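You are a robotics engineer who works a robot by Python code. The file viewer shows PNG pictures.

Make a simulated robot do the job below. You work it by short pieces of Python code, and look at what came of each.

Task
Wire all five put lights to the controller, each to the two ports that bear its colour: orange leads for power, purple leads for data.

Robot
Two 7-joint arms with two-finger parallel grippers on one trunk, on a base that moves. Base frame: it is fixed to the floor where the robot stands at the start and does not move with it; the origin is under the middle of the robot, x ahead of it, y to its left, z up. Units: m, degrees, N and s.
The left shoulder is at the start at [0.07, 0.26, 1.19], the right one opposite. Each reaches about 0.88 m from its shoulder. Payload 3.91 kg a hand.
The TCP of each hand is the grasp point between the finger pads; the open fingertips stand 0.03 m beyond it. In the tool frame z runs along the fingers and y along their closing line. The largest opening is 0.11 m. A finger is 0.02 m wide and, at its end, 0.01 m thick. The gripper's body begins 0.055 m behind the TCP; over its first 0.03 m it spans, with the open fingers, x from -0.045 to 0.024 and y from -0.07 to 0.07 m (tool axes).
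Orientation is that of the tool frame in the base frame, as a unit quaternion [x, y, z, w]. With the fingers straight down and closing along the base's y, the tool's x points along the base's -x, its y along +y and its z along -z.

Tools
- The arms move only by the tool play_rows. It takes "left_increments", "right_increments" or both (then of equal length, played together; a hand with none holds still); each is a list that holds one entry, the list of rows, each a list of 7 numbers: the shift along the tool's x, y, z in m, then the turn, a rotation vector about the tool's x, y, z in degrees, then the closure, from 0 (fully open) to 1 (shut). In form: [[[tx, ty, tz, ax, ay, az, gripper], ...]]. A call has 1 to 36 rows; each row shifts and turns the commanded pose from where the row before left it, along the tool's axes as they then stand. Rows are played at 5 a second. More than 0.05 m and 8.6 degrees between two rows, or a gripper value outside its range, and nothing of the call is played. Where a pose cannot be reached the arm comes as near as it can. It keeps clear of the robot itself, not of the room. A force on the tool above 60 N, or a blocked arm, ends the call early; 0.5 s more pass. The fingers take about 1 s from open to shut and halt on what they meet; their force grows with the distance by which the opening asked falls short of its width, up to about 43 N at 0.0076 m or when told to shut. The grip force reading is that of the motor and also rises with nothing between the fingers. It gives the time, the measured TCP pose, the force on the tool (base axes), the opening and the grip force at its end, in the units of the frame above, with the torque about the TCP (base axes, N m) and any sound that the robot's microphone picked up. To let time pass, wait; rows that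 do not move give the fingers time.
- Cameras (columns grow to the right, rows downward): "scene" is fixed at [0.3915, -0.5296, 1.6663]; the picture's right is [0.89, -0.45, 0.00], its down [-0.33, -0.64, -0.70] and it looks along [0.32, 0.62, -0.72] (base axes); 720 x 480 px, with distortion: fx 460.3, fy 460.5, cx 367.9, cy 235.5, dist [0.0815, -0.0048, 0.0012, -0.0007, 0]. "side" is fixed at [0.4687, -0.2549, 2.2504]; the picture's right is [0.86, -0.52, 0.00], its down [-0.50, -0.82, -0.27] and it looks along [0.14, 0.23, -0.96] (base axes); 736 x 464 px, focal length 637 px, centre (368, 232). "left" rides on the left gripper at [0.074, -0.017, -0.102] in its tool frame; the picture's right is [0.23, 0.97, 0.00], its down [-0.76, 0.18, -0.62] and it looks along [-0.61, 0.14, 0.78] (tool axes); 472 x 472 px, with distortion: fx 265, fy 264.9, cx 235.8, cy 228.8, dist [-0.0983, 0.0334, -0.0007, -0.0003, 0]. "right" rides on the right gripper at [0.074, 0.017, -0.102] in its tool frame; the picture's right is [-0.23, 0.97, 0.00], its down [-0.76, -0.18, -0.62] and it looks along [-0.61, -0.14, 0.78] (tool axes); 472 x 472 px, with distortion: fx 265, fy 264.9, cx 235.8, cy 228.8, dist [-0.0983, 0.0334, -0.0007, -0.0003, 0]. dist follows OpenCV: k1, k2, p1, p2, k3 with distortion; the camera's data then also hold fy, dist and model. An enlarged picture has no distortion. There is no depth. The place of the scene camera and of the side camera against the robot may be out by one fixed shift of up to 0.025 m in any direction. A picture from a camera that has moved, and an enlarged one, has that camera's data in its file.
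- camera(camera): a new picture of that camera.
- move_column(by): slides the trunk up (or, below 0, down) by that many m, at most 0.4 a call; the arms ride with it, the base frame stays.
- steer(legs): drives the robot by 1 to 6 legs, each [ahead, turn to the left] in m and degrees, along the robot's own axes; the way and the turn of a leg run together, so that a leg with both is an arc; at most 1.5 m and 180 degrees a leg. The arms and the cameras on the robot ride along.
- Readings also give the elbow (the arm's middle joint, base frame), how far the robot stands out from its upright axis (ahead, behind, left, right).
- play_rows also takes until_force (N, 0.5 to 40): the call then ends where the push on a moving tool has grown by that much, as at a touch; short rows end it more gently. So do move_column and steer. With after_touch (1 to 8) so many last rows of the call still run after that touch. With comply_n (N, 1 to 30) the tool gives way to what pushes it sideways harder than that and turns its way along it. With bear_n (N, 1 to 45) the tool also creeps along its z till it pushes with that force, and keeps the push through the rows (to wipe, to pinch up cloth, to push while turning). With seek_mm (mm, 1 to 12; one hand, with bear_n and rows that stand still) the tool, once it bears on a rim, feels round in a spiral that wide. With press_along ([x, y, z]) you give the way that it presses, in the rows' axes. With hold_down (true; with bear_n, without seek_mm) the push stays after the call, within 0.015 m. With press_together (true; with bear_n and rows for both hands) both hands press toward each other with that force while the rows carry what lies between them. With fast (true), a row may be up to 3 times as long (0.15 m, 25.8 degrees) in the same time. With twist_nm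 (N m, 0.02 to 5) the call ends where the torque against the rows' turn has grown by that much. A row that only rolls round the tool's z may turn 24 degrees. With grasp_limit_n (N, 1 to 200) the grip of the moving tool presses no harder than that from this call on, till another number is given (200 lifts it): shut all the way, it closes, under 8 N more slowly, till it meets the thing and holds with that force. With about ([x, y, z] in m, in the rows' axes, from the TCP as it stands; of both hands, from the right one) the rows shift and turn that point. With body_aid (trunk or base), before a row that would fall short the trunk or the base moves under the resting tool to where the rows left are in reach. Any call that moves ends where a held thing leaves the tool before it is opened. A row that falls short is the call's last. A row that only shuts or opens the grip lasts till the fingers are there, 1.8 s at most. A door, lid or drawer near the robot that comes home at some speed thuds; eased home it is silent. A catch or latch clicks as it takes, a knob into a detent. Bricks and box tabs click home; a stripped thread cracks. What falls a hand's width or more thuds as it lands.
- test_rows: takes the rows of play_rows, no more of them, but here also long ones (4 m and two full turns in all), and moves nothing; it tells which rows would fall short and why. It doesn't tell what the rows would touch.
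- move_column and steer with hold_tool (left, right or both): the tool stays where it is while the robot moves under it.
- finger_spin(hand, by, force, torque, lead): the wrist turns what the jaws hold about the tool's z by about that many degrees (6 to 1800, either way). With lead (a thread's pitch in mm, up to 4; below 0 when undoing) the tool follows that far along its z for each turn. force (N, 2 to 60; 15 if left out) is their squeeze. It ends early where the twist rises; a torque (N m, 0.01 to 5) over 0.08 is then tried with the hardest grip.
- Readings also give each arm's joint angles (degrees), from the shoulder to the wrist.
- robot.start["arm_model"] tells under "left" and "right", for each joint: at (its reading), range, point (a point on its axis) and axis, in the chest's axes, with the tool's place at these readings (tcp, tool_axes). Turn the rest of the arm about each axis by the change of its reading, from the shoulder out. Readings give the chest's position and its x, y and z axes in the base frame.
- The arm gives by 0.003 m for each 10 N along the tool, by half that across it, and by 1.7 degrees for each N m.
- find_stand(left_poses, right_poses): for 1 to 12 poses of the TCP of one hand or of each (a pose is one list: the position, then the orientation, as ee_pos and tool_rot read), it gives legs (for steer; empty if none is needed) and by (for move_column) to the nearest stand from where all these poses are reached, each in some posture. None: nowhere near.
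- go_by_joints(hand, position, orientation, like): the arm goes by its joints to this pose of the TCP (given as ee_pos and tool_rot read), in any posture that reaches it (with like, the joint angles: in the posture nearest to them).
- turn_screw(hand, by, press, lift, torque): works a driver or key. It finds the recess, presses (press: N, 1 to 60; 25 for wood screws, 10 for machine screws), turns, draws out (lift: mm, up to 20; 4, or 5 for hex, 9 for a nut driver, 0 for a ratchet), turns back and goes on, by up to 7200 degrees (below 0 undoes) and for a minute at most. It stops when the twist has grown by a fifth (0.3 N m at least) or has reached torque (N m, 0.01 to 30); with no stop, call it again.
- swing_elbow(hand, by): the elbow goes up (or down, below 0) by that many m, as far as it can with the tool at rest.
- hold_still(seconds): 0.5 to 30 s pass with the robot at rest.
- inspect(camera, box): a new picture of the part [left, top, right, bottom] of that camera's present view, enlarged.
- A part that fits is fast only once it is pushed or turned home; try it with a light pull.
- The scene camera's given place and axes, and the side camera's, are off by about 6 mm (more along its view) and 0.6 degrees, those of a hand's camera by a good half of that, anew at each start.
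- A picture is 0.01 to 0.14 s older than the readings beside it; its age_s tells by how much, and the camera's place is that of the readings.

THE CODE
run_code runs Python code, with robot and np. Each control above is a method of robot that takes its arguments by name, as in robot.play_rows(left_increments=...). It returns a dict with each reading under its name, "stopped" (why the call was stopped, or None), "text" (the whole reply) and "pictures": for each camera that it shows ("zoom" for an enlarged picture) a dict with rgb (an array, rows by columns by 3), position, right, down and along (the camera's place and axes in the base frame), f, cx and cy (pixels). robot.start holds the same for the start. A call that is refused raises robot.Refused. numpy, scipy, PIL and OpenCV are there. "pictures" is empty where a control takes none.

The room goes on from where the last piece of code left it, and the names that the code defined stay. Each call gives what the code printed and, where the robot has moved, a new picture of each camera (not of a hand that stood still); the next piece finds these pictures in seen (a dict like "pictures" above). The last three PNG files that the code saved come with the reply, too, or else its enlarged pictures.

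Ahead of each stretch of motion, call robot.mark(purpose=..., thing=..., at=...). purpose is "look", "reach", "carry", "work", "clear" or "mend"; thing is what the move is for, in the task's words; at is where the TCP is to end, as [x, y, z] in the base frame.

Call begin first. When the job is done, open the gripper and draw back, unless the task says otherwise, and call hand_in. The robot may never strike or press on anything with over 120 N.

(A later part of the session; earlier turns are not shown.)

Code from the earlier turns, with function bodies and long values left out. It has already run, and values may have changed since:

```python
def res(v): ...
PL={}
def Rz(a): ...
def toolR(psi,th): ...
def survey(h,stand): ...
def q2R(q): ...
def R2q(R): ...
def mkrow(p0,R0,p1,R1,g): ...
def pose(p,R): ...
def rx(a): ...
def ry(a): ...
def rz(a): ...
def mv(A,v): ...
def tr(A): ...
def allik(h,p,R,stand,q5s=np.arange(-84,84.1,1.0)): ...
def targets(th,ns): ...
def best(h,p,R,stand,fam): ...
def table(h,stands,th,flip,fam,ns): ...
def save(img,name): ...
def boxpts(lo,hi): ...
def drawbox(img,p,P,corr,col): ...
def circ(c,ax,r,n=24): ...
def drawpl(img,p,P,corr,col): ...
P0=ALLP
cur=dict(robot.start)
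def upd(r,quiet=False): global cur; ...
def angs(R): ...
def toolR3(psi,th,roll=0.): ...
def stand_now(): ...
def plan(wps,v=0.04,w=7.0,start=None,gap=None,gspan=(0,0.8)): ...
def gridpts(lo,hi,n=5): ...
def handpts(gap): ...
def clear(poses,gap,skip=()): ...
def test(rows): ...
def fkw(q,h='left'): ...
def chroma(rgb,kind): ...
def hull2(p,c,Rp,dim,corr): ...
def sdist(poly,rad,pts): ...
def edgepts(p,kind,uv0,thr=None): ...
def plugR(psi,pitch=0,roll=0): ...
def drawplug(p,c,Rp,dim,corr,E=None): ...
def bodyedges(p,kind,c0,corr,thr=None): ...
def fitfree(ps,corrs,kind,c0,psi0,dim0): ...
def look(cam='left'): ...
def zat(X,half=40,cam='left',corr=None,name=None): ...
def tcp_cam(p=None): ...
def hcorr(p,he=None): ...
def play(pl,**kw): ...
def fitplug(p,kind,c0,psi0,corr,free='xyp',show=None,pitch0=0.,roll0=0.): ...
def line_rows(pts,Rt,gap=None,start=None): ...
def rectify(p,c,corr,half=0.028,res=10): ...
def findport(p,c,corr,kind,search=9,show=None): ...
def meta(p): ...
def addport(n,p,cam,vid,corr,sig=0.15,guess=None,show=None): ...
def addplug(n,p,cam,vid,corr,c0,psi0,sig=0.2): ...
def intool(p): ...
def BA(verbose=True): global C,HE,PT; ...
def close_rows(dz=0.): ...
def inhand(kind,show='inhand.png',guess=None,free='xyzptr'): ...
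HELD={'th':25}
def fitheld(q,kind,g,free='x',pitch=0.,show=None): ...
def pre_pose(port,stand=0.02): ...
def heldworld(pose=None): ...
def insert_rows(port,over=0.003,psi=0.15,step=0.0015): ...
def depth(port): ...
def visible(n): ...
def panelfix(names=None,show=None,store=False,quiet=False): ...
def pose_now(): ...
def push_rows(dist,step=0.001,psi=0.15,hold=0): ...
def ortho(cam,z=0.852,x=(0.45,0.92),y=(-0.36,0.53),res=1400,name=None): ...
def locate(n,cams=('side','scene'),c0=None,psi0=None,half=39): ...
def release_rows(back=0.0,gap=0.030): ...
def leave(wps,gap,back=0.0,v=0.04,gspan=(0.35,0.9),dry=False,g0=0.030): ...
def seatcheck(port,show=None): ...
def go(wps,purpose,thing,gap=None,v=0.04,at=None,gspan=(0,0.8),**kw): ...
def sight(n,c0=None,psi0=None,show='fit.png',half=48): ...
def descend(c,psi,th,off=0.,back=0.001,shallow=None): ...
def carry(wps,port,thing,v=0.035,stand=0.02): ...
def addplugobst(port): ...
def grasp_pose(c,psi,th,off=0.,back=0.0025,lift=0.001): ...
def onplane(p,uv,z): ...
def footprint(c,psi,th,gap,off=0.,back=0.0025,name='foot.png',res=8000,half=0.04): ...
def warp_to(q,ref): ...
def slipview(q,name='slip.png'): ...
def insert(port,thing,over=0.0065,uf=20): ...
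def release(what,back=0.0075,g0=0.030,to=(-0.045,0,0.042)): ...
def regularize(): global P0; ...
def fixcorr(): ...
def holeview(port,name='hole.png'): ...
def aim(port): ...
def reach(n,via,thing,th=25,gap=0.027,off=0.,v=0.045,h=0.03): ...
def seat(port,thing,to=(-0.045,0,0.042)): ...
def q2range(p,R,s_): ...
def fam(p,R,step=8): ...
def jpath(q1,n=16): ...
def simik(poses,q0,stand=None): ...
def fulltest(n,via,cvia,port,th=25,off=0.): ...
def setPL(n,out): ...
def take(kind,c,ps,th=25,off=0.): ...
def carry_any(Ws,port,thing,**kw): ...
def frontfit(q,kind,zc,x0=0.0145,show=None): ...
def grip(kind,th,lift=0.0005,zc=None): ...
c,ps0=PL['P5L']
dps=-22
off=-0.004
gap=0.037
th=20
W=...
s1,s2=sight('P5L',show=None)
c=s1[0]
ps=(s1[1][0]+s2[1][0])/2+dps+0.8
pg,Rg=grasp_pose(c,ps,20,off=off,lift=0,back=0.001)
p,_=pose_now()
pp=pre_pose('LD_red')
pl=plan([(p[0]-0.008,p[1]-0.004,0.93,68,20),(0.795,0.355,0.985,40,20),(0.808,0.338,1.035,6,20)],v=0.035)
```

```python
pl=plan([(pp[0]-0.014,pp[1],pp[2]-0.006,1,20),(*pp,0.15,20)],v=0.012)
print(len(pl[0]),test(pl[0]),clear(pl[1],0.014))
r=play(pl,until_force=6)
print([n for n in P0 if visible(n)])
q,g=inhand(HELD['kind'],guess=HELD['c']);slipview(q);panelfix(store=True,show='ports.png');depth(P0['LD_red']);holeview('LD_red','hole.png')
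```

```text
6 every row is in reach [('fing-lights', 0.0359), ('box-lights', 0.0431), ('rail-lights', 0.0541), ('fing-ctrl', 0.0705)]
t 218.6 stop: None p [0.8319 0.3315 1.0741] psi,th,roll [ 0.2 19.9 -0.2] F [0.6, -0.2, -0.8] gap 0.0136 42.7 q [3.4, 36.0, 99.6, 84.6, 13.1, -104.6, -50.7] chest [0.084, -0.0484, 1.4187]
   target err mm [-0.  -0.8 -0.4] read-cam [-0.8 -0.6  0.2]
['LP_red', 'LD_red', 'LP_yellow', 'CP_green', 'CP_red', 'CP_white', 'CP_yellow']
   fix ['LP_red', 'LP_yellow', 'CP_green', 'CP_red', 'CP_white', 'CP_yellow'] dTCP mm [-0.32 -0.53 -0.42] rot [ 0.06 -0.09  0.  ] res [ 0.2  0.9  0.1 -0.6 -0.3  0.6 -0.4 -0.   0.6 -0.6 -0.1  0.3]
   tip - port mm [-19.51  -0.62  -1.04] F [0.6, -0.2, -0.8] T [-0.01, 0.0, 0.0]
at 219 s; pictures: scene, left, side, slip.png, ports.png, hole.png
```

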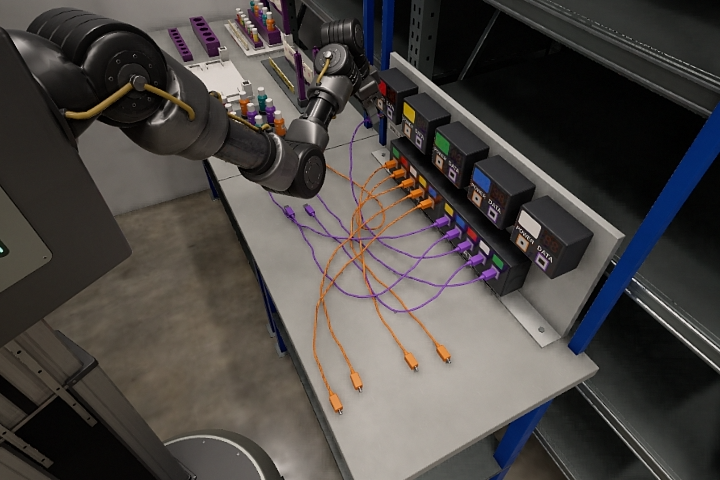

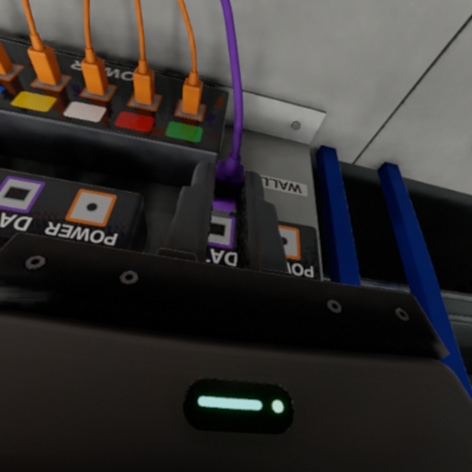

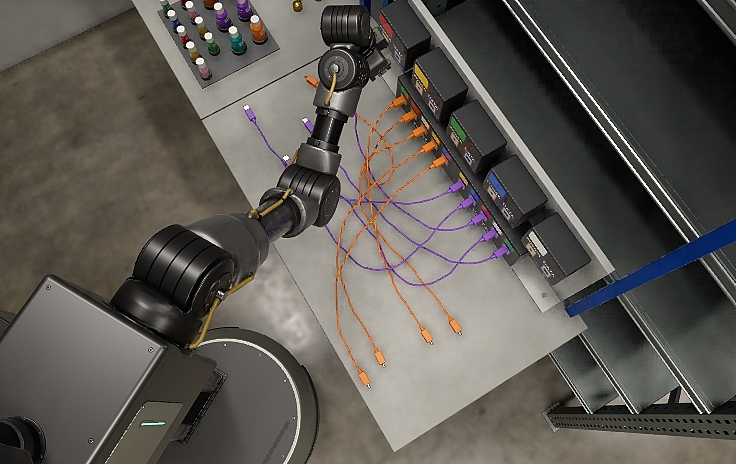

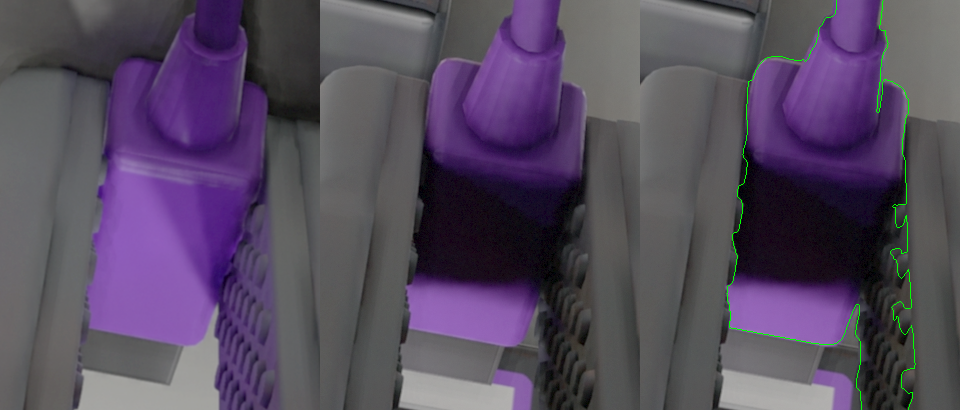

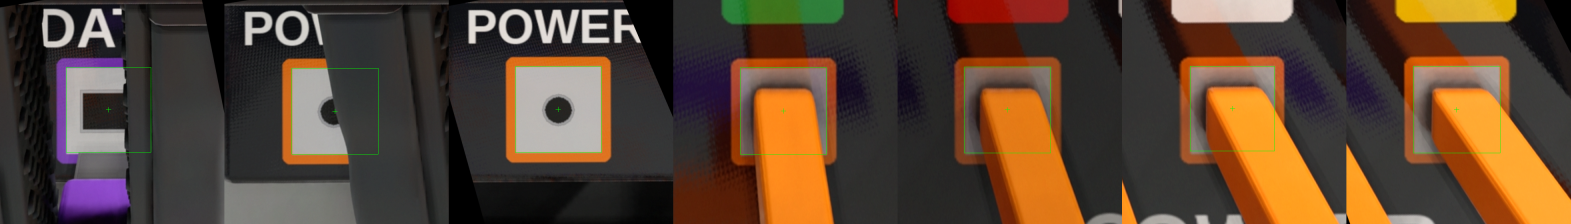

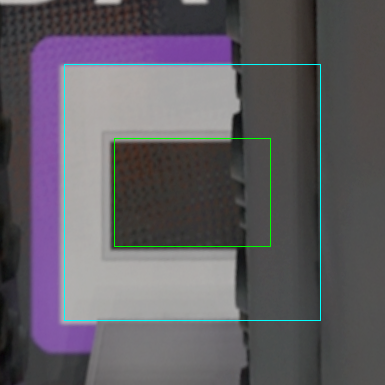

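```python
print([j['range'] for j in robot.start['arm_model']['left']['joints']] if 'joints' in robot.start['arm_model']['left'] else robot.start['arm_model']['left'])
P0['LD_red']=P0['LD_red']+[0,0.0002,-0.0002]
pl=insert_rows(P0['LD_red'],over=0.0065,step=0.002);print(len(pl[0]),test(pl[0]))
pe,Re=pl[1][-4]
for to,th2 in (((-0.045,0,0.042),20),((-0.045,0,0.03),25),((-0.05,0,0.028),30)):
    p=pe;b=plan([(*(p+np.array(to)*[0.35,0.1,0.55]),0,20),(*(p+to),0,th2)],start=(pe,Re),v=0.03)
    print(to,th2,test(pl[0][:-3]+b[0]))
```

```text
{'at': [144.2, 25.94, -136.3, 81.92, -83.65, 48.34, 128.47], 'range': [[-66.0, 170.0], [-23.0, 147.0], [-147.0, 147.0], [2.0, 144.0], [-84.0, 84.0], [-115.0, 115.0], [-172.0, 172.0]], 'point': [[0.0698, 0.1877, 0.0001], [0.0698, 0.2601, 0.0001], [0.1295, 0.3097, 0.0829], [0.2925, 0.4063, 0.2706], [0.4978, 0.2939, 0.2768], [0.5339, 0.3393, 0.2252], [0.5339, 0.3393, 0.1702]], 'axis': [[0.0, -1.0, -0.0001], [-0.8112, 0.0, 0.5848], [-0.5259, -0.4373, -0.7295], [0.3755, 0.6502, -0.6605], [-0.4134, -0.5204, -0.7472], [-0.7829, 0.6222, -0.0001], [-0.0002, -0.0001, 1.0]], 'slides': [False, False, False, False, False, False, False], 'tcp': [0.5339, 0.3393, 0.0352], 'tool_axes': [[-1.0, 0.0, -0.0002], [0.0, 1.0, 0.0001], [0.0002, 0.0001, -1.0]]}
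15 every row is in reach
(-0.045, 0, 0.042) 20 every row is in reach
(-0.045, 0, 0.03) 25 every row is in reach
(-0.05, 0, 0.028) 30 every row is in reach
at 219 s; pictures: scene, side
```

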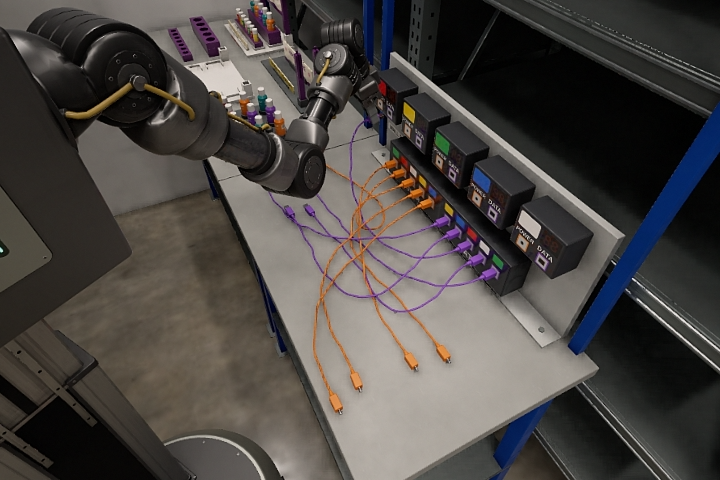

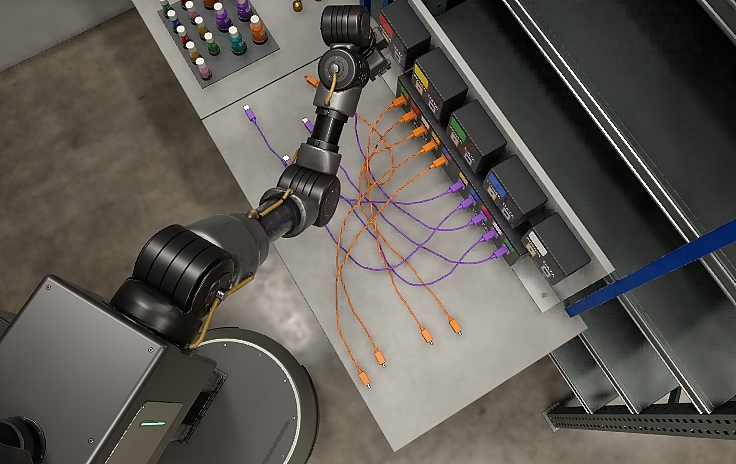

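```python
seat('LD_red','purple lead (red light), light end',to=(-0.04,0,0.032))
ortho('scene',name='map.png')
```

```text
t 221.9 stop: None p [0.864  0.3325 1.0749] psi,th,roll [ 0.1 19.3 -0.3] F [-15.8, -1.1, -1.4] gap 0.0136 43.0 q [4.2, 40.4, 97.3, 75.8, 13.1, -100.6, -48.8] chest [0.0803, -0.0477, 1.4185]
   | heard: snap
   target err mm [-5.9 -0.3  0.9] read-cam [-0.  -0.5  0.4]
   tip - port mm [12.1   0.39 -0.03] F [-15.8, -1.1, -1.4] T [-0.03, 0.39, -0.01]
t 224.5 stop: None p [0.8225 0.3318 1.1064] psi,th,roll [ 0.1 19.9 -0.1] F [0.2, 0.2, -0.2] gap 0.0266 0.1 q [2.0, 37.1, 99.5, 89.0, 12.9, -110.2, -49.7] chest [0.0846, -0.0489, 1.4205]
   target err mm [ 0.2 -1.1 -0.2] read-cam [ 0.2  1.2 -0.4]
at 224 s; pictures: scene, left, side, slip.png, seat.png, map.png
```

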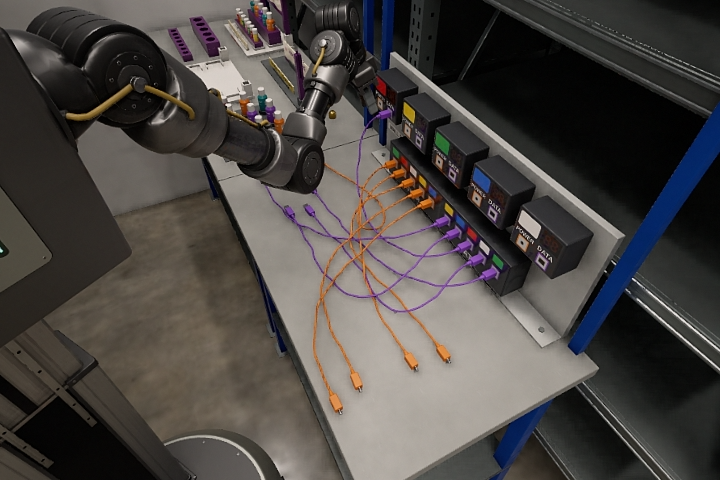

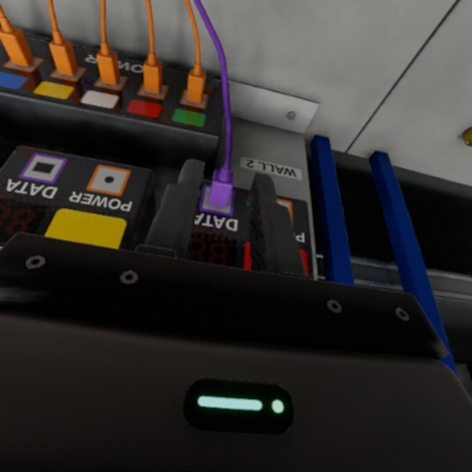

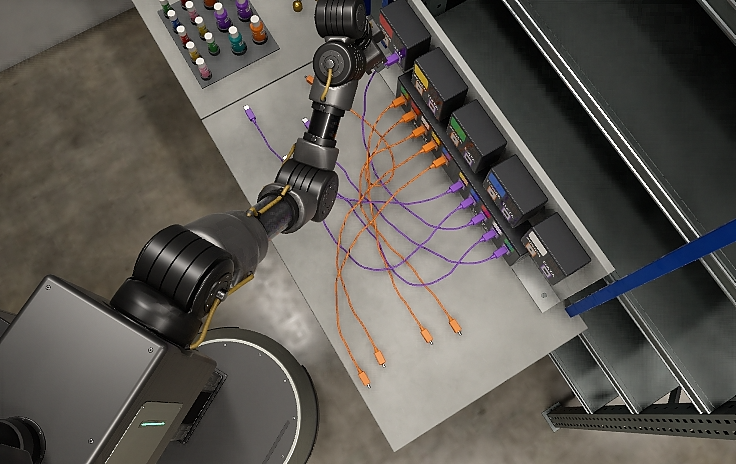

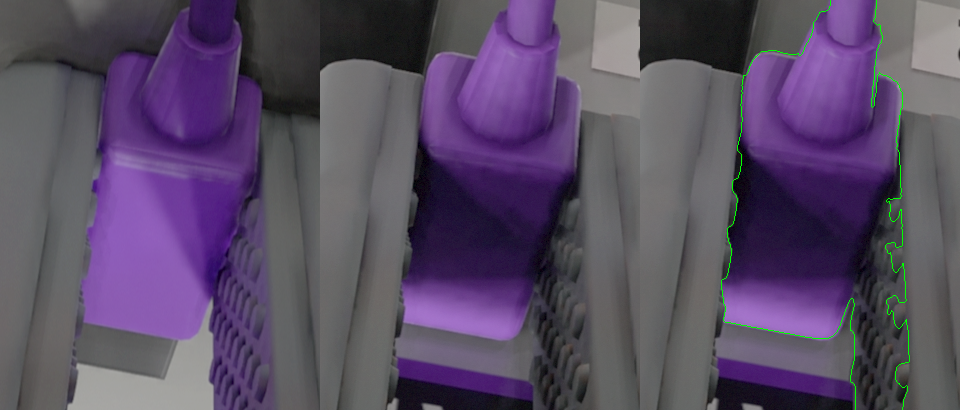

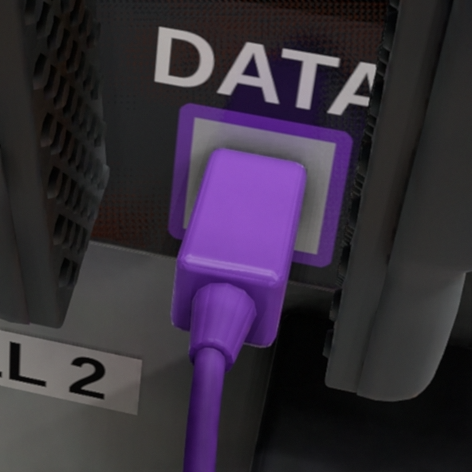

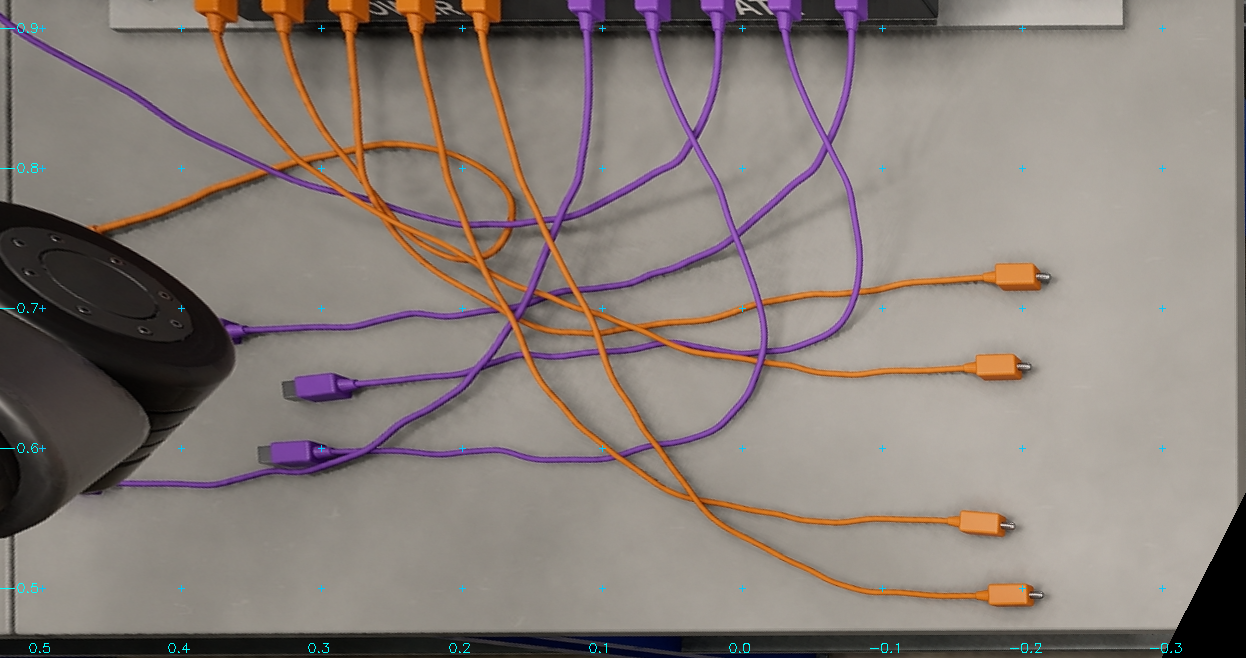

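```python
for n,c0,p0 in (('O4R',(0.722,-0.197,0.857),-90),('O3R',(0.657,-0.185,0.857),-90),('O2R',(0.546,-0.172,0.857),-95),('O1R',(0.495,-0.193,0.857),-90)):
    PL[n]=(np.array(c0),p0);o=locate(n);setPL(n,o);print(PL[n])
fulltest('O4R',[(0.78,0.25,1.09,-5),(0.74,0.0,1.04,-50)],[(0.75,-0.18,1.0,-50)],'LP_white')
print(cur['left_elbow'] if 'left_elbow' in cur else cur.keys())
```

```text
O4R side [ 0.7207 -0.1988  0.857 ] -89.5 0.19
   O4R scene [ 0.7202 -0.1989  0.857 ] -86.8 0.27
(array([ 0.7205, -0.1989,  0.857 ]), -88.12517284586849)
   O3R side [ 0.6564 -0.1851  0.857 ] -86.6 0.35
   O3R scene [ 0.6563 -0.1853  0.857 ] -86.2 0.34
(array([ 0.6563, -0.1852,  0.857 ]), -86.39973014400971)
   O2R side [ 0.5453 -0.1734  0.857 ] -92.3 0.36
   O2R scene [ 0.5456 -0.173   0.857 ] -93.8 0.28
(array([ 0.5455, -0.1732,  0.857 ]), -93.0396800719519)
   O1R side [ 0.495  -0.1938  0.857 ] -89.4 0.41
   O1R scene [ 0.4947 -0.1933  0.857 ] -87.2 0.37
(array([ 0.4948, -0.1935,  0.857 ]), -88.30290942181014)
14 12 left hand would fall short: row 4, 5, 6, 7, 8 (row 4: joint 6 at its end (1 is at the shoulder); short by 0.007 m and 1.0 degrees; another posture of the arm reaches the last pose; with body_aid the robot looks for a place from which the rows are in reach)
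   my ik: at grasp [ -1.  46.  -3.  83. -58. -25.  40.  26.   6.] end [ 49.  69. -50.  87. -81. -38. 160.   3.   6.] max step 226.0
[0.5682, 0.1422, 1.1331]
at 224 s; pictures: scene, side, 743_zoom.png, 745_zoom.png, 747_zoom.png
```

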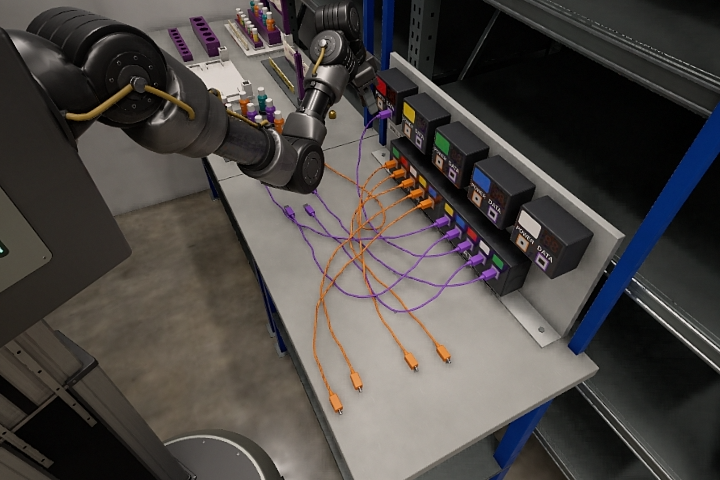

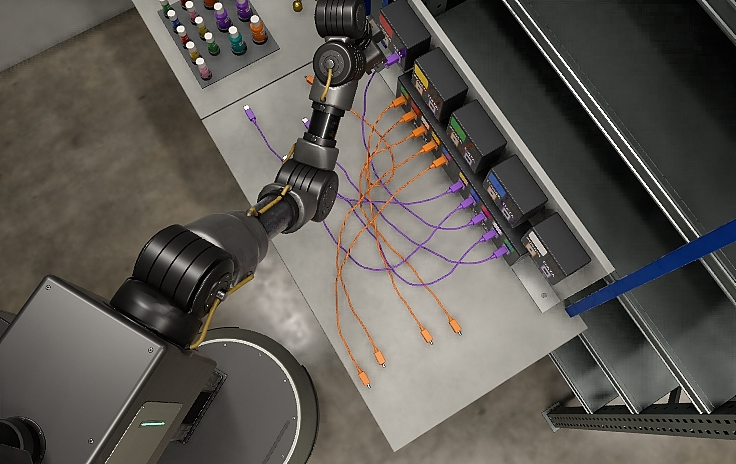

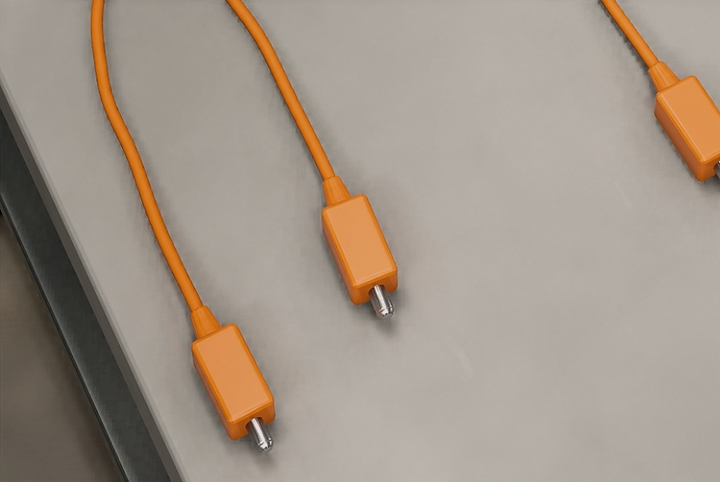

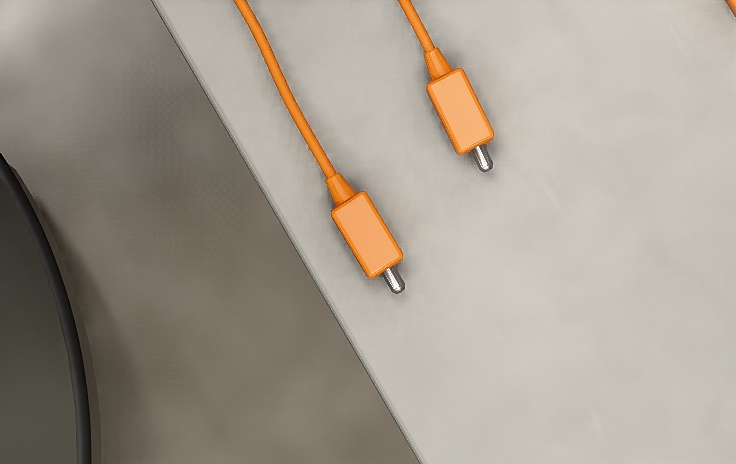

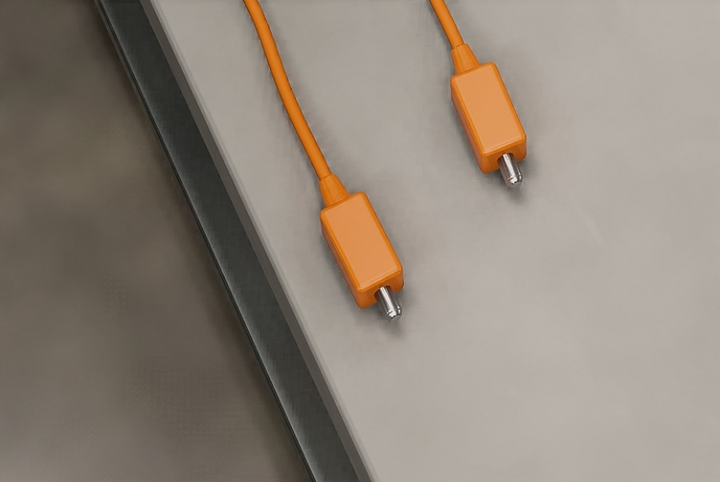

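```python
st=stand_now();print(st)
def stand_back(d,turn=0,dz=0):
    bx,by,hd,cz=stand_now();h=np.radians(hd+turn/2);return (bx-d*np.cos(h),by-d*np.sin(h),hd+turn,cz+dz)
def tochest(E,s): return (E-np.array([s[0],s[1],s[3]]))@Rz(s[2])
t=np.radians(25);cH=np.array([0.013,0,-0.0246])
poses={}
for n in ['LP_white','LD_white','LP_blue','LD_blue','LP_yellow','LD_yellow','LP_green','LD_green','LP_red']:
    poses[n+' retreat']=(P0[n]+[-0.028-0.04,0,0.0246+0.032],toolR(0,25))
    poses[n+' home']=(P0[n]+[-0.024,0,0.0246],toolR(0,25))
PL['P1L']=(np.array([0.575,0.476,0.857]),90);PL['P2L']=(np.array([0.595,0.315,0.857]),90);PL['P3L']=(np.array([0.642,0.298,0.857]),95);PL['P4L']=(np.array([0.682,0.375,0.857]),93);PL['O5L']=(np.array([0.745,0.475,0.857]),105)
for n in ['O4R','O3R','O2R','O1R','P1L','P2L','P3L','P4L','O5L']: poses[n]=grasp_pose(*PL[n],25,lift=0)
for s in (st,stand_back(0.12),stand_back(0.2)):
    print('stand',np.round(s,3))
    for n,(p,R) in poses.items():
        o=allik('left',p,R,s);o=o[(o[:,5]<0)&(o[:,2]>20)&(o[:,10]>0.98)&(o[:,10]<1.3)] if len(o) else o
        if not len(o): print('  ',n,'none');continue
        b=o[o[:,7].argmax()];print('  ',n.ljust(18),b[:8].round(0),'elbow(chest)',tochest(b[8:11],s).round(2))
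```

```text
049 -60.5     1.42 ]
   LP_white retreat   [  15.   23.   27.  108.    0. -111.   31.    4.] elbow(chest) [ 0.19  0.42 -0.32]
   LP_white home      [  17.   24.   28.   97.    0. -101.   29.   14.] elbow(chest) [ 0.2   0.43 -0.32]
   LD_white retreat   [  20.   23.   20.  103.   -4. -110.   39.    5.] elbow(chest) [ 0.21  0.42 -0.31]
   LD_white home      [  22.   25.   20.   92.   -1. -101.   36.   14.] elbow(chest) [ 0.22  0.43 -0.31]
   LP_blue retreat    [  10.   18.   51.  116.    0. -111.    8.    4.] elbow(chest) [ 0.15  0.4  -0.34]
   LP_blue home       [  12.   20.   51.  104.    0. -102.    7.   13.] elbow(chest) [ 0.16  0.41 -0.34]
   LD_blue retreat    [  11.   20.   42.  114.    0. -111.   17.    4.] elbow(chest) [ 0.16  0.41 -0.34]
   LD_blue home       [  13.   21.   42.  103.    0. -102.   16.   13.] elbow(chest) [ 0.17  0.42 -0.33]
   LP_yellow retreat  [  12.   28.   96.  103.    0. -110.  -38.    5.] elbow(chest) [ 0.13  0.47 -0.31]
   LP_yellow home     [  12.   30.   94.   92.    0. -101.  -35.   14.] elbow(chest) [ 0.13  0.48 -0.31]
   LD_yellow retreat  [  13.   24.   89.  108.    0. -111.  -31.    4.] elbow(chest) [ 0.15  0.44 -0.32]
   LD_yellow home     [  13.   26.   87.   97.    0. -102.  -29.   13.] elbow(chest) [ 0.15  0.45 -0.32]
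   LP_green retreat   [  12.   19.   76.  114.    0. -111.  -17.    4.] elbow(chest) [ 0.15  0.41 -0.34]
   LP_green home      [  13.   21.   74.  103.    0. -102.  -16.   13.] elbow(chest) [ 0.15  0.42 -0.33]
   LD_green retreat   [  11.   17.   67.  116.    0. -111.   -8.    4.] elbow(chest) [ 0.15  0.4  -0.34]
   LD_green home      [  12.   20.   66.  104.    0. -102.   -8.   13.] elbow(chest) [ 0.15  0.42 -0.34]
   LP_red retreat     [   4.   41.  113.   84.    0. -105.  -51.   10.] elbow(chest) [ 0.08  0.53 -0.27]
   LP_red home        [   6.   50.  102.   62.   60.  -91. -100.   24.] elbow(chest) [ 0.09  0.57 -0.22]
   O4R                [  25.   -2.   56.   82.   63.  -93. -144.   21.] elbow(chest) [ 0.25  0.27 -0.34]
   O3R                [  16.   -8.   49.   95.   69.  -98. -143.   15.] elbow(chest) [ 0.19  0.23 -0.36]
   O2R                [-17.  19.  21. 110. -76. -48.  35.   8.] elbow(chest) [-0.01  0.39 -0.35]
   O1R                [-19.   9.  20. 115. -73. -58.  33.  11.] elbow(chest) [-0.02  0.33 -0.36]
   P1L                [ -7.  14. 110.  78.  43. -69.  -2.  37.] elbow(chest) [ 0.01  0.38 -0.36]
   P2L                [-25.   4.  81.  98. -57. -88. 129.  27.] elbow(chest) [-0.09  0.31 -0.34]
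   P3L                [ 35.  22. 123.  90.  60. -33. -43.  24.] elbow(chest) [ 0.25  0.43 -0.29]
   P4L                [-28.  20.  78.  76. -49. -81. 127.  34.] elbow(chest) [-0.09  0.42 -0.31]
   O5L                [-20.  38.  83.  40.   0. -71.  83.  38.] elbow(chest) [-0.02  0.52 -0.27]
stand [  0.026   0.056 -60.5     1.42 ]
   LP_white retreat   [  33.   24.   20.   83.  -25. -102.   55.   13.] elbow(chest) [ 0.28  0.42 -0.27]
   LP_white home      [ 69.   6.  69.  57.  69. -27. -76.  15.] elbow(chest) [ 0.42  0.33 -0.13]
   LD_white retreat   [ 69.  -1.  60.  61.  77. -28. -74.   7.] elbow(chest) [ 0.43  0.28 -0.12]
   LD_white home      [ 56.  14.  21.  43.  67. -63. -34.  17.] elbow(chest) [ 0.39  0.36 -0.18]
   LP_blue retreat    [  19.   25.   33.   99.    0. -105.   23.   10.] elbow(chest) [ 0.2   0.44 -0.31]
   LP_blue home       [ 22.  27.  33.  86.   0. -96.  21.  19.] elbow(chest) [ 0.22  0.45 -0.3 ]
   LD_blue retreat    [  23.   26.   25.   94.    0. -104.   29.   11.] elbow(chest) [ 0.22  0.44 -0.3 ]
   LD_blue home       [ 31.  31.  35.  73. -62. -94.  77.  21.] elbow(chest) [ 0.25  0.47 -0.26]
   LP_yellow retreat  [  14.   27.   77.  100.    0. -106.  -20.    9.] elbow(chest) [ 0.16  0.46 -0.31]
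   LP_yellow home     [ 15.  30.  75.  88.   0. -96. -18.  19.] elbow(chest) [ 0.16  0.47 -0.3 ]
   LD_yellow retreat  [  14.   25.   69.  103.    0. -106.  -12.    9.] elbow(chest) [ 0.16  0.44 -0.32]
   LD_yellow home     [ 16.  28.  68.  90.   0. -96. -11.  19.] elbow(chest) [ 0.17  0.46 -0.31]
   LP_green retreat   [  14.   23.   56.  104.    0. -106.    2.    9.] elbow(chest) [ 0.17  0.43 -0.32]
   LP_green home      [ 16.  26.  55.  91.   0. -97.   2.  18.] elbow(chest) [ 0.18  0.45 -0.31]
   LD_green retreat   [  15.   24.   47.  103.    0. -106.   10.    9.] elbow(chest) [ 0.18  0.43 -0.32]
   LD_green home      [ 17.  26.  47.  90.   0. -97.   9.  18.] elbow(chest) [ 0.19  0.45 -0.31]
   LP_red retreat     [  11.   36.   95.   88.    0. -103.  -37.   12.] elbow(chest) [ 0.12  0.51 -0.28]
   LP_red home        [  6.  45. 104.  66. -58. -89.  16.  26.] elbow(chest) [ 0.09  0.55 -0.25]
   O4R                [ 25.  11.  49.  60. -49. -73. -29.  34.] elbow(chest) [ 0.24  0.36 -0.32]
   O3R                [ 20.   2.  56.  76. -59. -79. -22.  25.] elbow(chest) [ 0.22  0.3  -0.35]
   O2R                [ 71.  -7. 131.  95.  64. -43. 142.  16.] elbow(chest) [ 0.42  0.24 -0.14]
   O1R                [ -0.   6.  21.  98. -74. -65.  29.  10.] elbow(chest) [ 0.1   0.31 -0.38]
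   P1L                [-29.  12.  81.  86. -50. -81. 123.  34.] elbow(chest) [-0.1   0.37 -0.32]
   P2L                [ 45.  14. 120.  97.  56. -29. -43.  27.] elbow(chest) [ 0.31  0.38 -0.27]
   P3L                [ 49.  18. 119.  88.  56. -19. -37.  28.] elbow(chest) [ 0.32  0.41 -0.24]
   P4L                [ 42.  30. 120.  74.  57. -20. -37.  27.] elbow(chest) [ 0.27  0.47 -0.25]
   O5L                [-16.  42.  66.  41. -26. -76. 120.  39.] elbow(chest) [ 0.01  0.53 -0.26]
stand [ -0.014   0.125 -60.5     1.42 ]
   LP_white retreat   [ 63.  12.  26.  40.  73. -56. -41.  11.] elbow(chest) [ 0.41  0.35 -0.14]
   LP_white home none
   LD_white retreat none
   LD_white home none
   LP_blue retreat    [ 29.  28.  22.  83.   0. -99.  29.  16.] elbow(chest) [ 0.25  0.45 -0.27]
   LP_blue home       [ 36.  38.  20.  60. -52. -83.  76.  32.] elbow(chest) [ 0.26  0.5  -0.22]
   LD_blue retreat    [ 41.  30.  25.  67. -65. -96.  87.  19.] elbow(chest) [ 0.3   0.46 -0.22]
   LD_blue home       [ 51.  21.  21.  48.  59. -71. -30.  25.] elbow(chest) [ 0.36  0.41 -0.2 ]
   LP_yellow retreat  [  16.   29.   65.   94.    0. -102.   -8.   13.] elbow(chest) [ 0.17  0.47 -0.3 ]
   LP_yellow home     [ 18.  38.  72.  73. -58. -90.  41.  25.] elbow(chest) [ 0.17  0.51 -0.26]
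   LD_yellow retreat  [  17.   28.   57.   95.    0. -102.   -1.   13.] elbow(chest) [ 0.18  0.46 -0.3 ]
   LD_yellow home     [ 21.  36.  64.  74. -59. -90.  49.  25.] elbow(chest) [ 0.18  0.51 -0.26]
   LP_green retreat   [  19.   28.   44.   93.    0. -102.   12.   13.] elbow(chest) [ 0.2   0.45 -0.3 ]
   LP_green home      [ 25.  36.  50.  72. -58. -89.  61.  26.] elbow(chest) [ 0.21  0.5  -0.26]
   LD_green retreat   [  22.   28.   36.   91.    0. -101.   19.   14.] elbow(chest) [ 0.22  0.45 -0.29]
   LD_green home      [ 28.  37.  40.  69. -56. -88.  67.  27.] elbow(chest) [ 0.23  0.5  -0.25]
   LP_red retreat     [  15.   35.   83.   86.    0. -100.  -26.   15.] elbow(chest) [ 0.15  0.5  -0.28]
   LP_red home        [  9.  45.  88.  64. -54. -85.  25.  30.] elbow(chest) [ 0.11  0.55 -0.24]
   O4R                [ 37.  14.  42.  39. -20. -66. -52.  37.] elbow(chest) [ 0.31  0.37 -0.27]
   O3R                [ 25.  13.  34.  58. -48. -66. -15.  36.] elbow(chest) [ 0.25  0.36 -0.32]
   O2R                [ 17.  -1.  42.  79. -62. -77. -12.  22.] elbow(chest) [ 0.2   0.27 -0.36]
   O1R                [ 10.   1.  24.  86. -59. -71.   8.  24.] elbow(chest) [ 0.17  0.28 -0.37]
   P1L                [-22.  15.  76.  86. -57. -89. 134.  26.] elbow(chest) [-0.06  0.39 -0.33]
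   P2L                [ 52.  11. 117.  93.  54. -19. -37.  30.] elbow(chest) [ 0.35  0.36 -0.24]
   P3L                [ 56.  17. 118.  81.  54.  -9. -30.  29.] elbow(chest) [ 0.35  0.4  -0.21]
   P4L                [ 50.  28. 119.  70.  55.  -9. -33.  28.] elbow(chest) [ 0.31  0.46 -0.22]
   O5L                [ -6.  44.  56.  38. -21. -79. 122.  36.] elbow(chest) [ 0.06  0.54 -0.25]
at 224 s; pictures: none, as the robot has not moved
```

```python
def chain(segs,v=0.07,w=14):
    """segs: list of waypoint lists; returns rows/poses chained from the present pose"""
    st=pose_now();rows=[];poses=[];ends=[]
    for W in segs:
        a=plan(W,v=v,w=w,start=st);rows+=a[0];poses+=a[1];st=a[1][-1];ends.append(len(rows))
    return rows,poses,ends
def G(n,th=25,h=0.,dps=0,off=0.):
    pg,_=grasp_pose(PL[n][0],PL[n][1]+dps,th,off=off,lift=0);return (pg[0],pg[1],pg[2]+h,PL[n][1]+dps,th)
def PP(port,dx=0.,dz=0.,th=25): return (P0[port][0]-0.028+dx,P0[port][1],P0[port][2]+0.0246+dz,0,th)
for via in ([(0.775,0.30,1.085,0,25),(0.765,0.2,1.01,-10,25),(0.74,-0.03,0.99,-55,25)],[(0.79,0.27,1.095,0,25),(0.79,0.17,1.02,-10,25),(0.75,-0.05,0.99,-55,25)]):
    rows,poses,ends=chain([via+[G('O4R',h=0.06),G('O4R')],[G('O4R',h=0.05),(0.76,-0.17,0.98,-50,25),PP('LP_white',-0.06,-0.02),PP('LP_white',0.005)],[PP('LP_white',-0.04,0.032)]])
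    print(ends,test(rows[:36]),clear(poses[1:ends[0]-2],0.027))
```

```text
[11, 20, 23] every row is in reach [('fing-table', 0.062), ('fing-LD_red', 0.0661), ('fing-CP_blue', 0.0823), ('fing-CP_yellow', 0.0824)]
[11, 20, 23] every row is in reach [('fing-table', 0.0635), ('fing-LD_red', 0.0673), ('fing-CD_blue', 0.0719), ('fing-lights', 0.0728)]
at 224 s; pictures: scene, side
```

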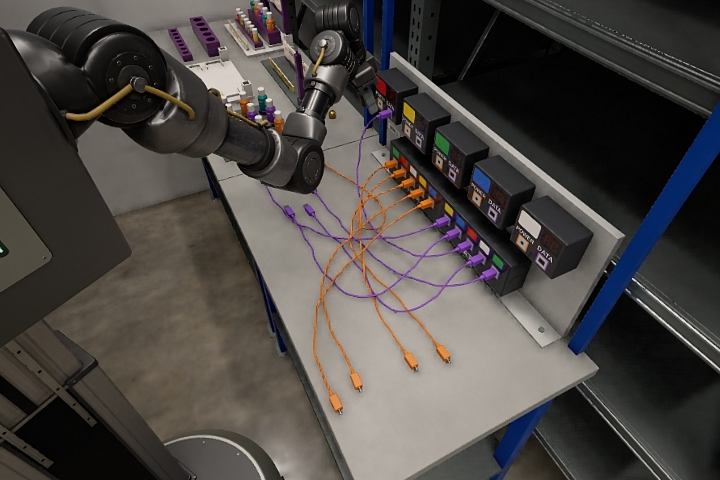

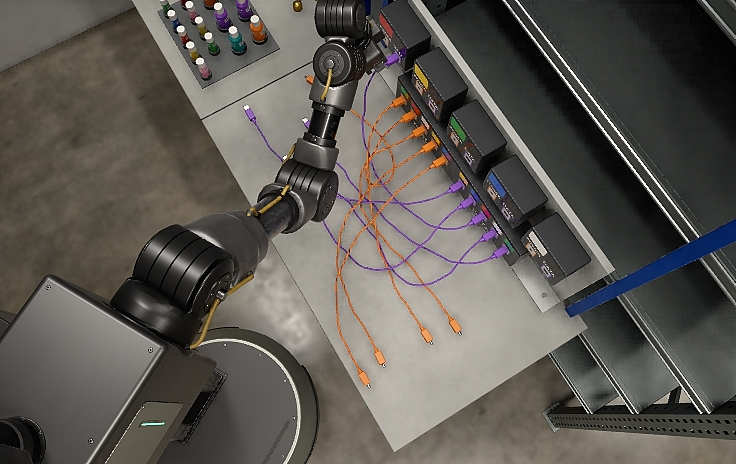

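```python
c,ps=reach('O4R',[(0.79,0.27,1.098,0,25),(0.79,0.17,1.02,-10,25),(0.75,-0.05,0.99,-55,25)],'orange lead (white light), light end');print(c,ps)
ortho('side',name='map.png')
```

```text
clear [('fing-LD_red', 0.0276), ('fing-table', 0.0298)]
t 228.3 stop: None p [ 0.7187 -0.1825  0.9076] psi,th,roll [-88.2  24.6  -0.2] F [0.5, -0.4, -0.8] gap 0.0266 0.0 q [24.2, -7.7, 69.9, 93.9, -6.6, -98.1, -88.5] chest [0.0845, -0.0489, 1.4208]
   target err mm [-1.2  1.2 -3.8] read-cam [-0.  -0.1  0.4]
   sight O4R [ 0.7213 -0.1973  0.857 ] -90.2 0.09 | free z [ 0.7208 -0.1942  0.8595] -89.3 0.07
[ 0.7213 -0.1973  0.857 ] -89.72130724217146
at 228 s; pictures: scene, left, side, foot.png, map.png
```

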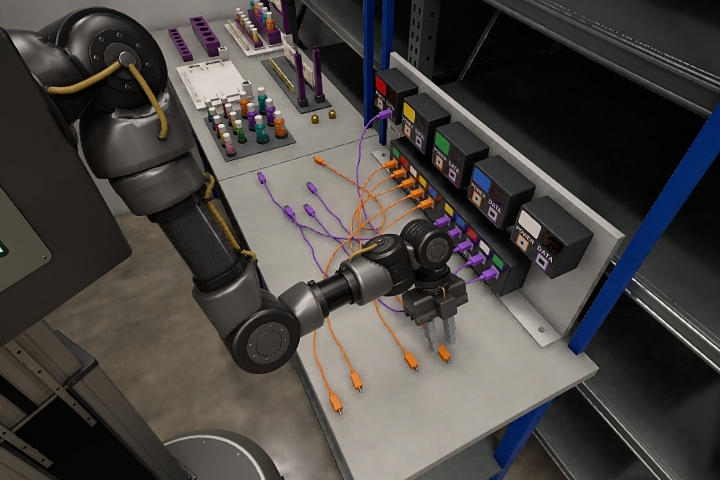

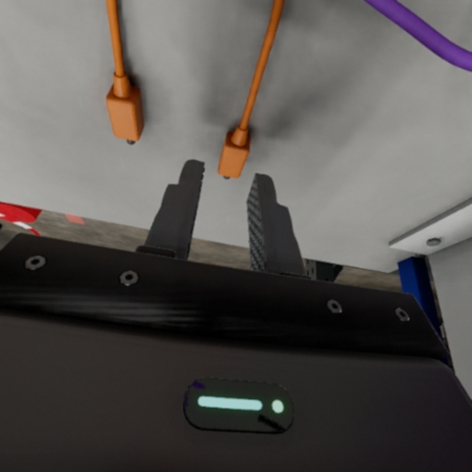

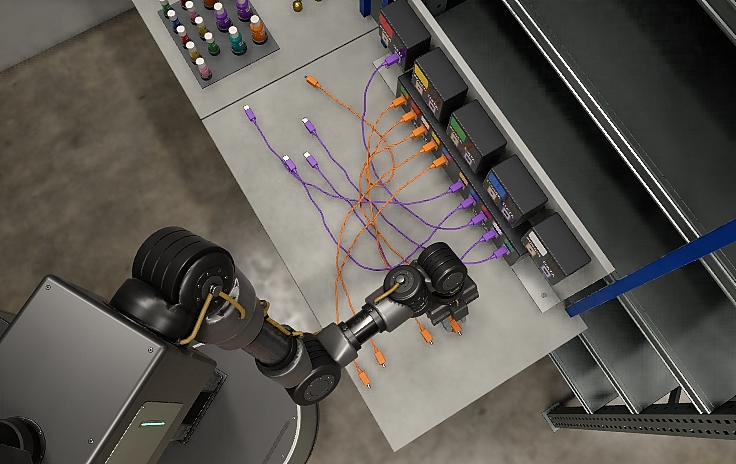

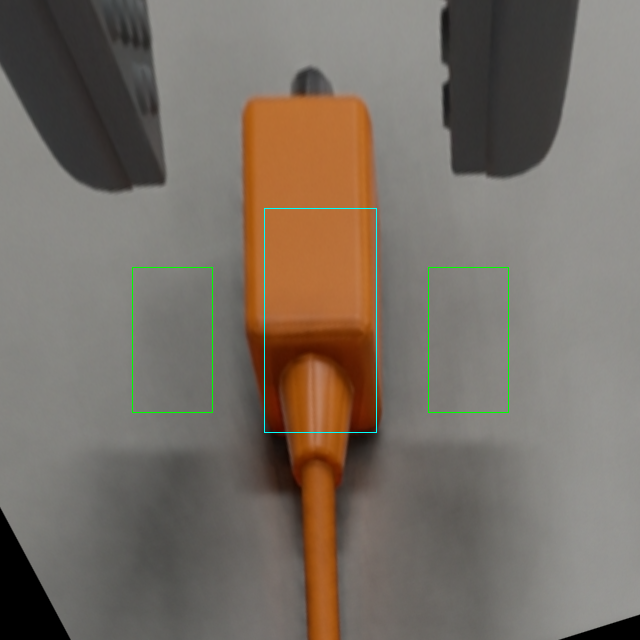

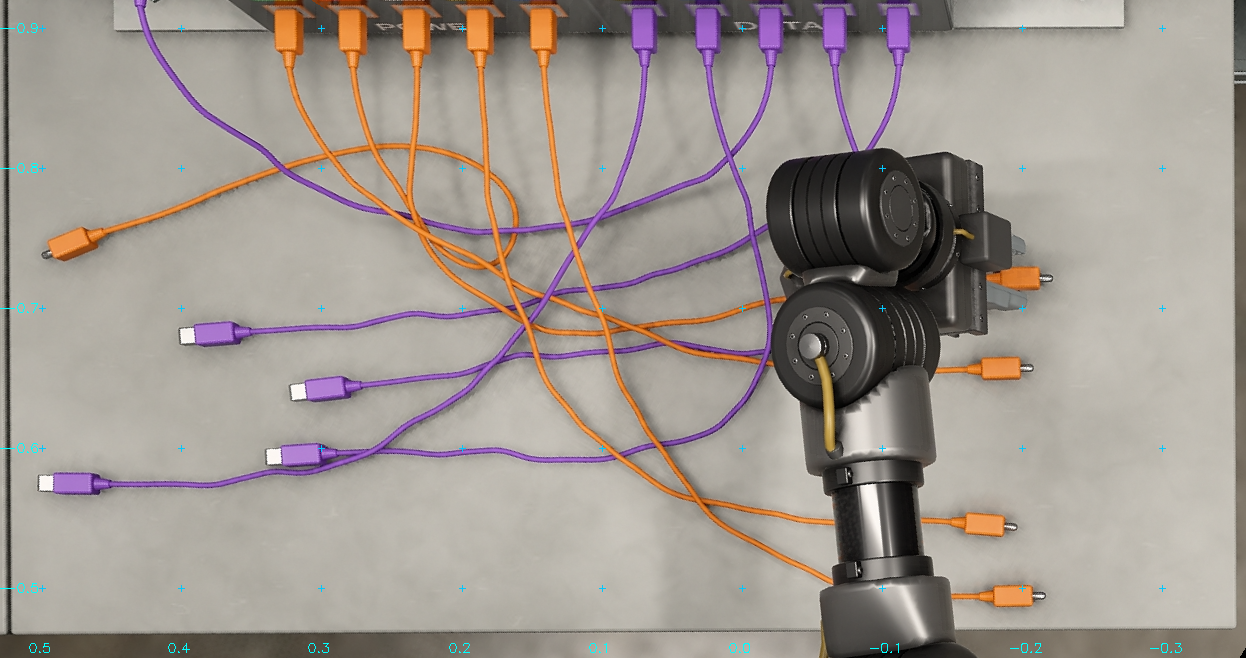

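```python
take('O',c,ps)
pp=pre_pose('LP_white');p,_=pose_now()
W=[(p[0]+0.005,p[1]+0.002,0.925,-88,25),(0.765,-0.17,0.985,-45,25),(0.80,-0.16,1.045,-5,25)]
pl=plan(W,v=0.035);pl2=plan([(pp[0]-0.014,pp[1],pp[2]-0.006,-1,25),(*pp,0.15,25),(pp[0]+0.035,pp[1],pp[2],0.15,25)],v=0.02,start=pl[1][-1])
print(len(pl[0]),len(pl2[0]),test(pl[0]+pl2[0]),clear(pl[1][1:],0.014,skip=('table',)))
```

```text
t 231.1 stop: stopped in row 12 (left hand): the force on the tool changed by as much as was asked; the commanded pose now lies on the row's line, as far along as the tool got p [ 0.7219 -0.1823  0.8814] psi,th,roll [-89.7  25.2  -0. ] F [0.7, 0.4, 0.7] gap 0.0266 0.2 q [24.6, -6.8, 72.3, 88.2, -7.7, -93.8, -91.1] chest [0.0844, -0.049, 1.4208]
   target err mm [0.6 1.3 3.6] read-cam [-0.4 -0.9  0.4]
   height over plan mm -0.1
t 232.5 stop: None p [ 0.7219 -0.1825  0.8818] psi,th,roll [-89.7  25.2  -0.1] F [-0.7, -0.4, -0.5] gap 0.014 42.8 q [24.6, -6.7, 72.2, 88.2, -7.7, -93.9, -91.0] chest [0.0845, -0.0491, 1.4208]
   outline fit [ 0.006   0.     -0.0246] dropped for the front edge
   in hand [ 0.0152  0.     -0.0246] [ 4.62 -0.04] front 0.0145 0.0001 gap 0.014
14 6 every row is in reach [('fing-lights', 0.0649), ('box-lights', 0.07), ('rail-CD_green', 0.0752), ('fing-ctrl', 0.078)]
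at 233 s; pictures: scene, left, side, inhand.png
```

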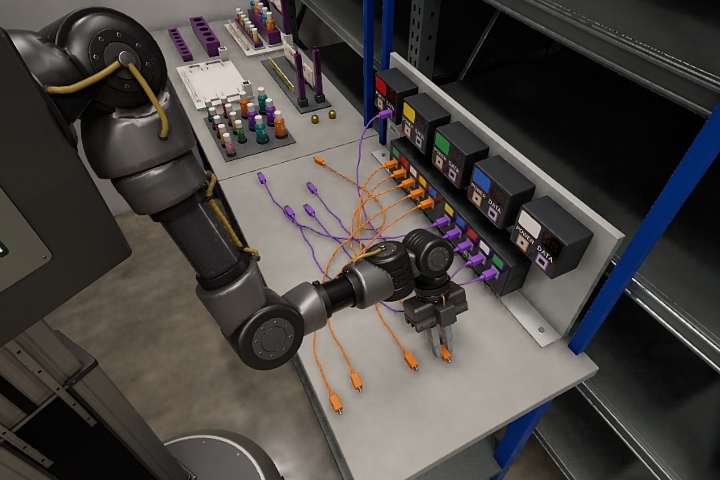

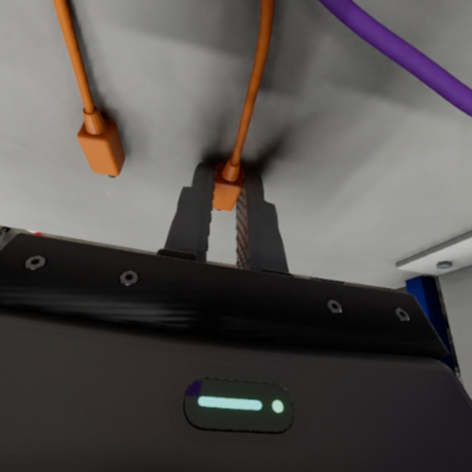

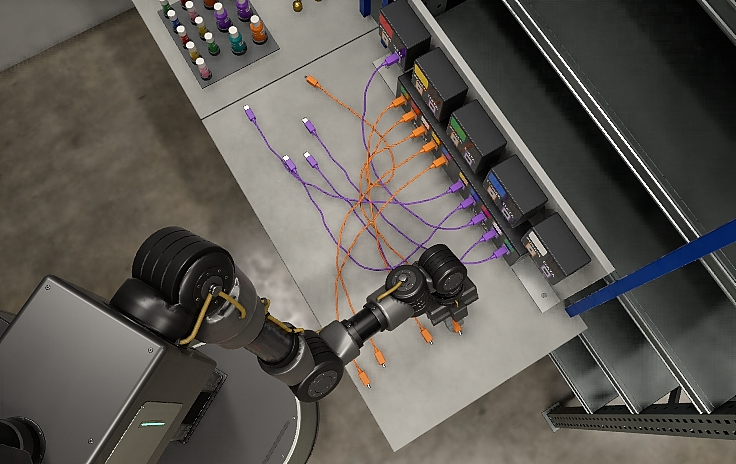

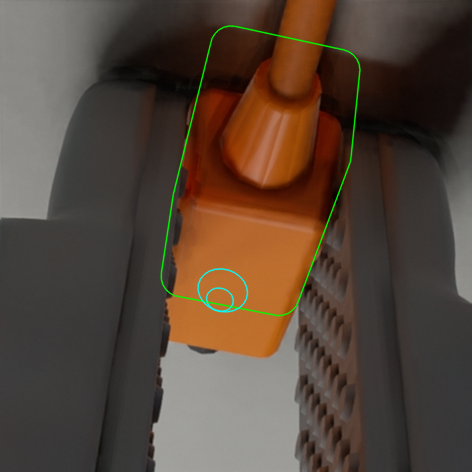

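```python
robot.mark(purpose='carry',thing='orange lead (white light), light end',at=[float(x) for x in pp]);r=play(pl)
q,g=inhand('O',guess=HELD['c']);print(fitheld(q,'O',HELD['c'],'x',show='inhand.png'),frontfit(q,'O',HELD['c'][2]),cur['left_finger_gap'])
ortho('side',name='map.png')
```

```text
t 235.8 stop: None p [ 0.8009 -0.1617  1.0455] psi,th,roll [-5.  25.2 -0. ] F [0.1, -0.3, -0.4] gap 0.014 42.6 q [7.4, 23.7, 16.3, 106.9, 24.1, -102.0, 15.9] chest [0.0844, -0.0491, 1.4208]
   target err mm [ 0.9 -1.7  0.5] read-cam [ 0.7  0.  -0. ]
(array([ 0.0148,  0.    , -0.0246]), np.float64(0.0), array([-0.01, -0.27])) (np.float64(0.014258254106215517), np.float64(0.00017539431976522986)) 0.014
at 236 s; pictures: scene, left, side, inhand.png, map.png
```

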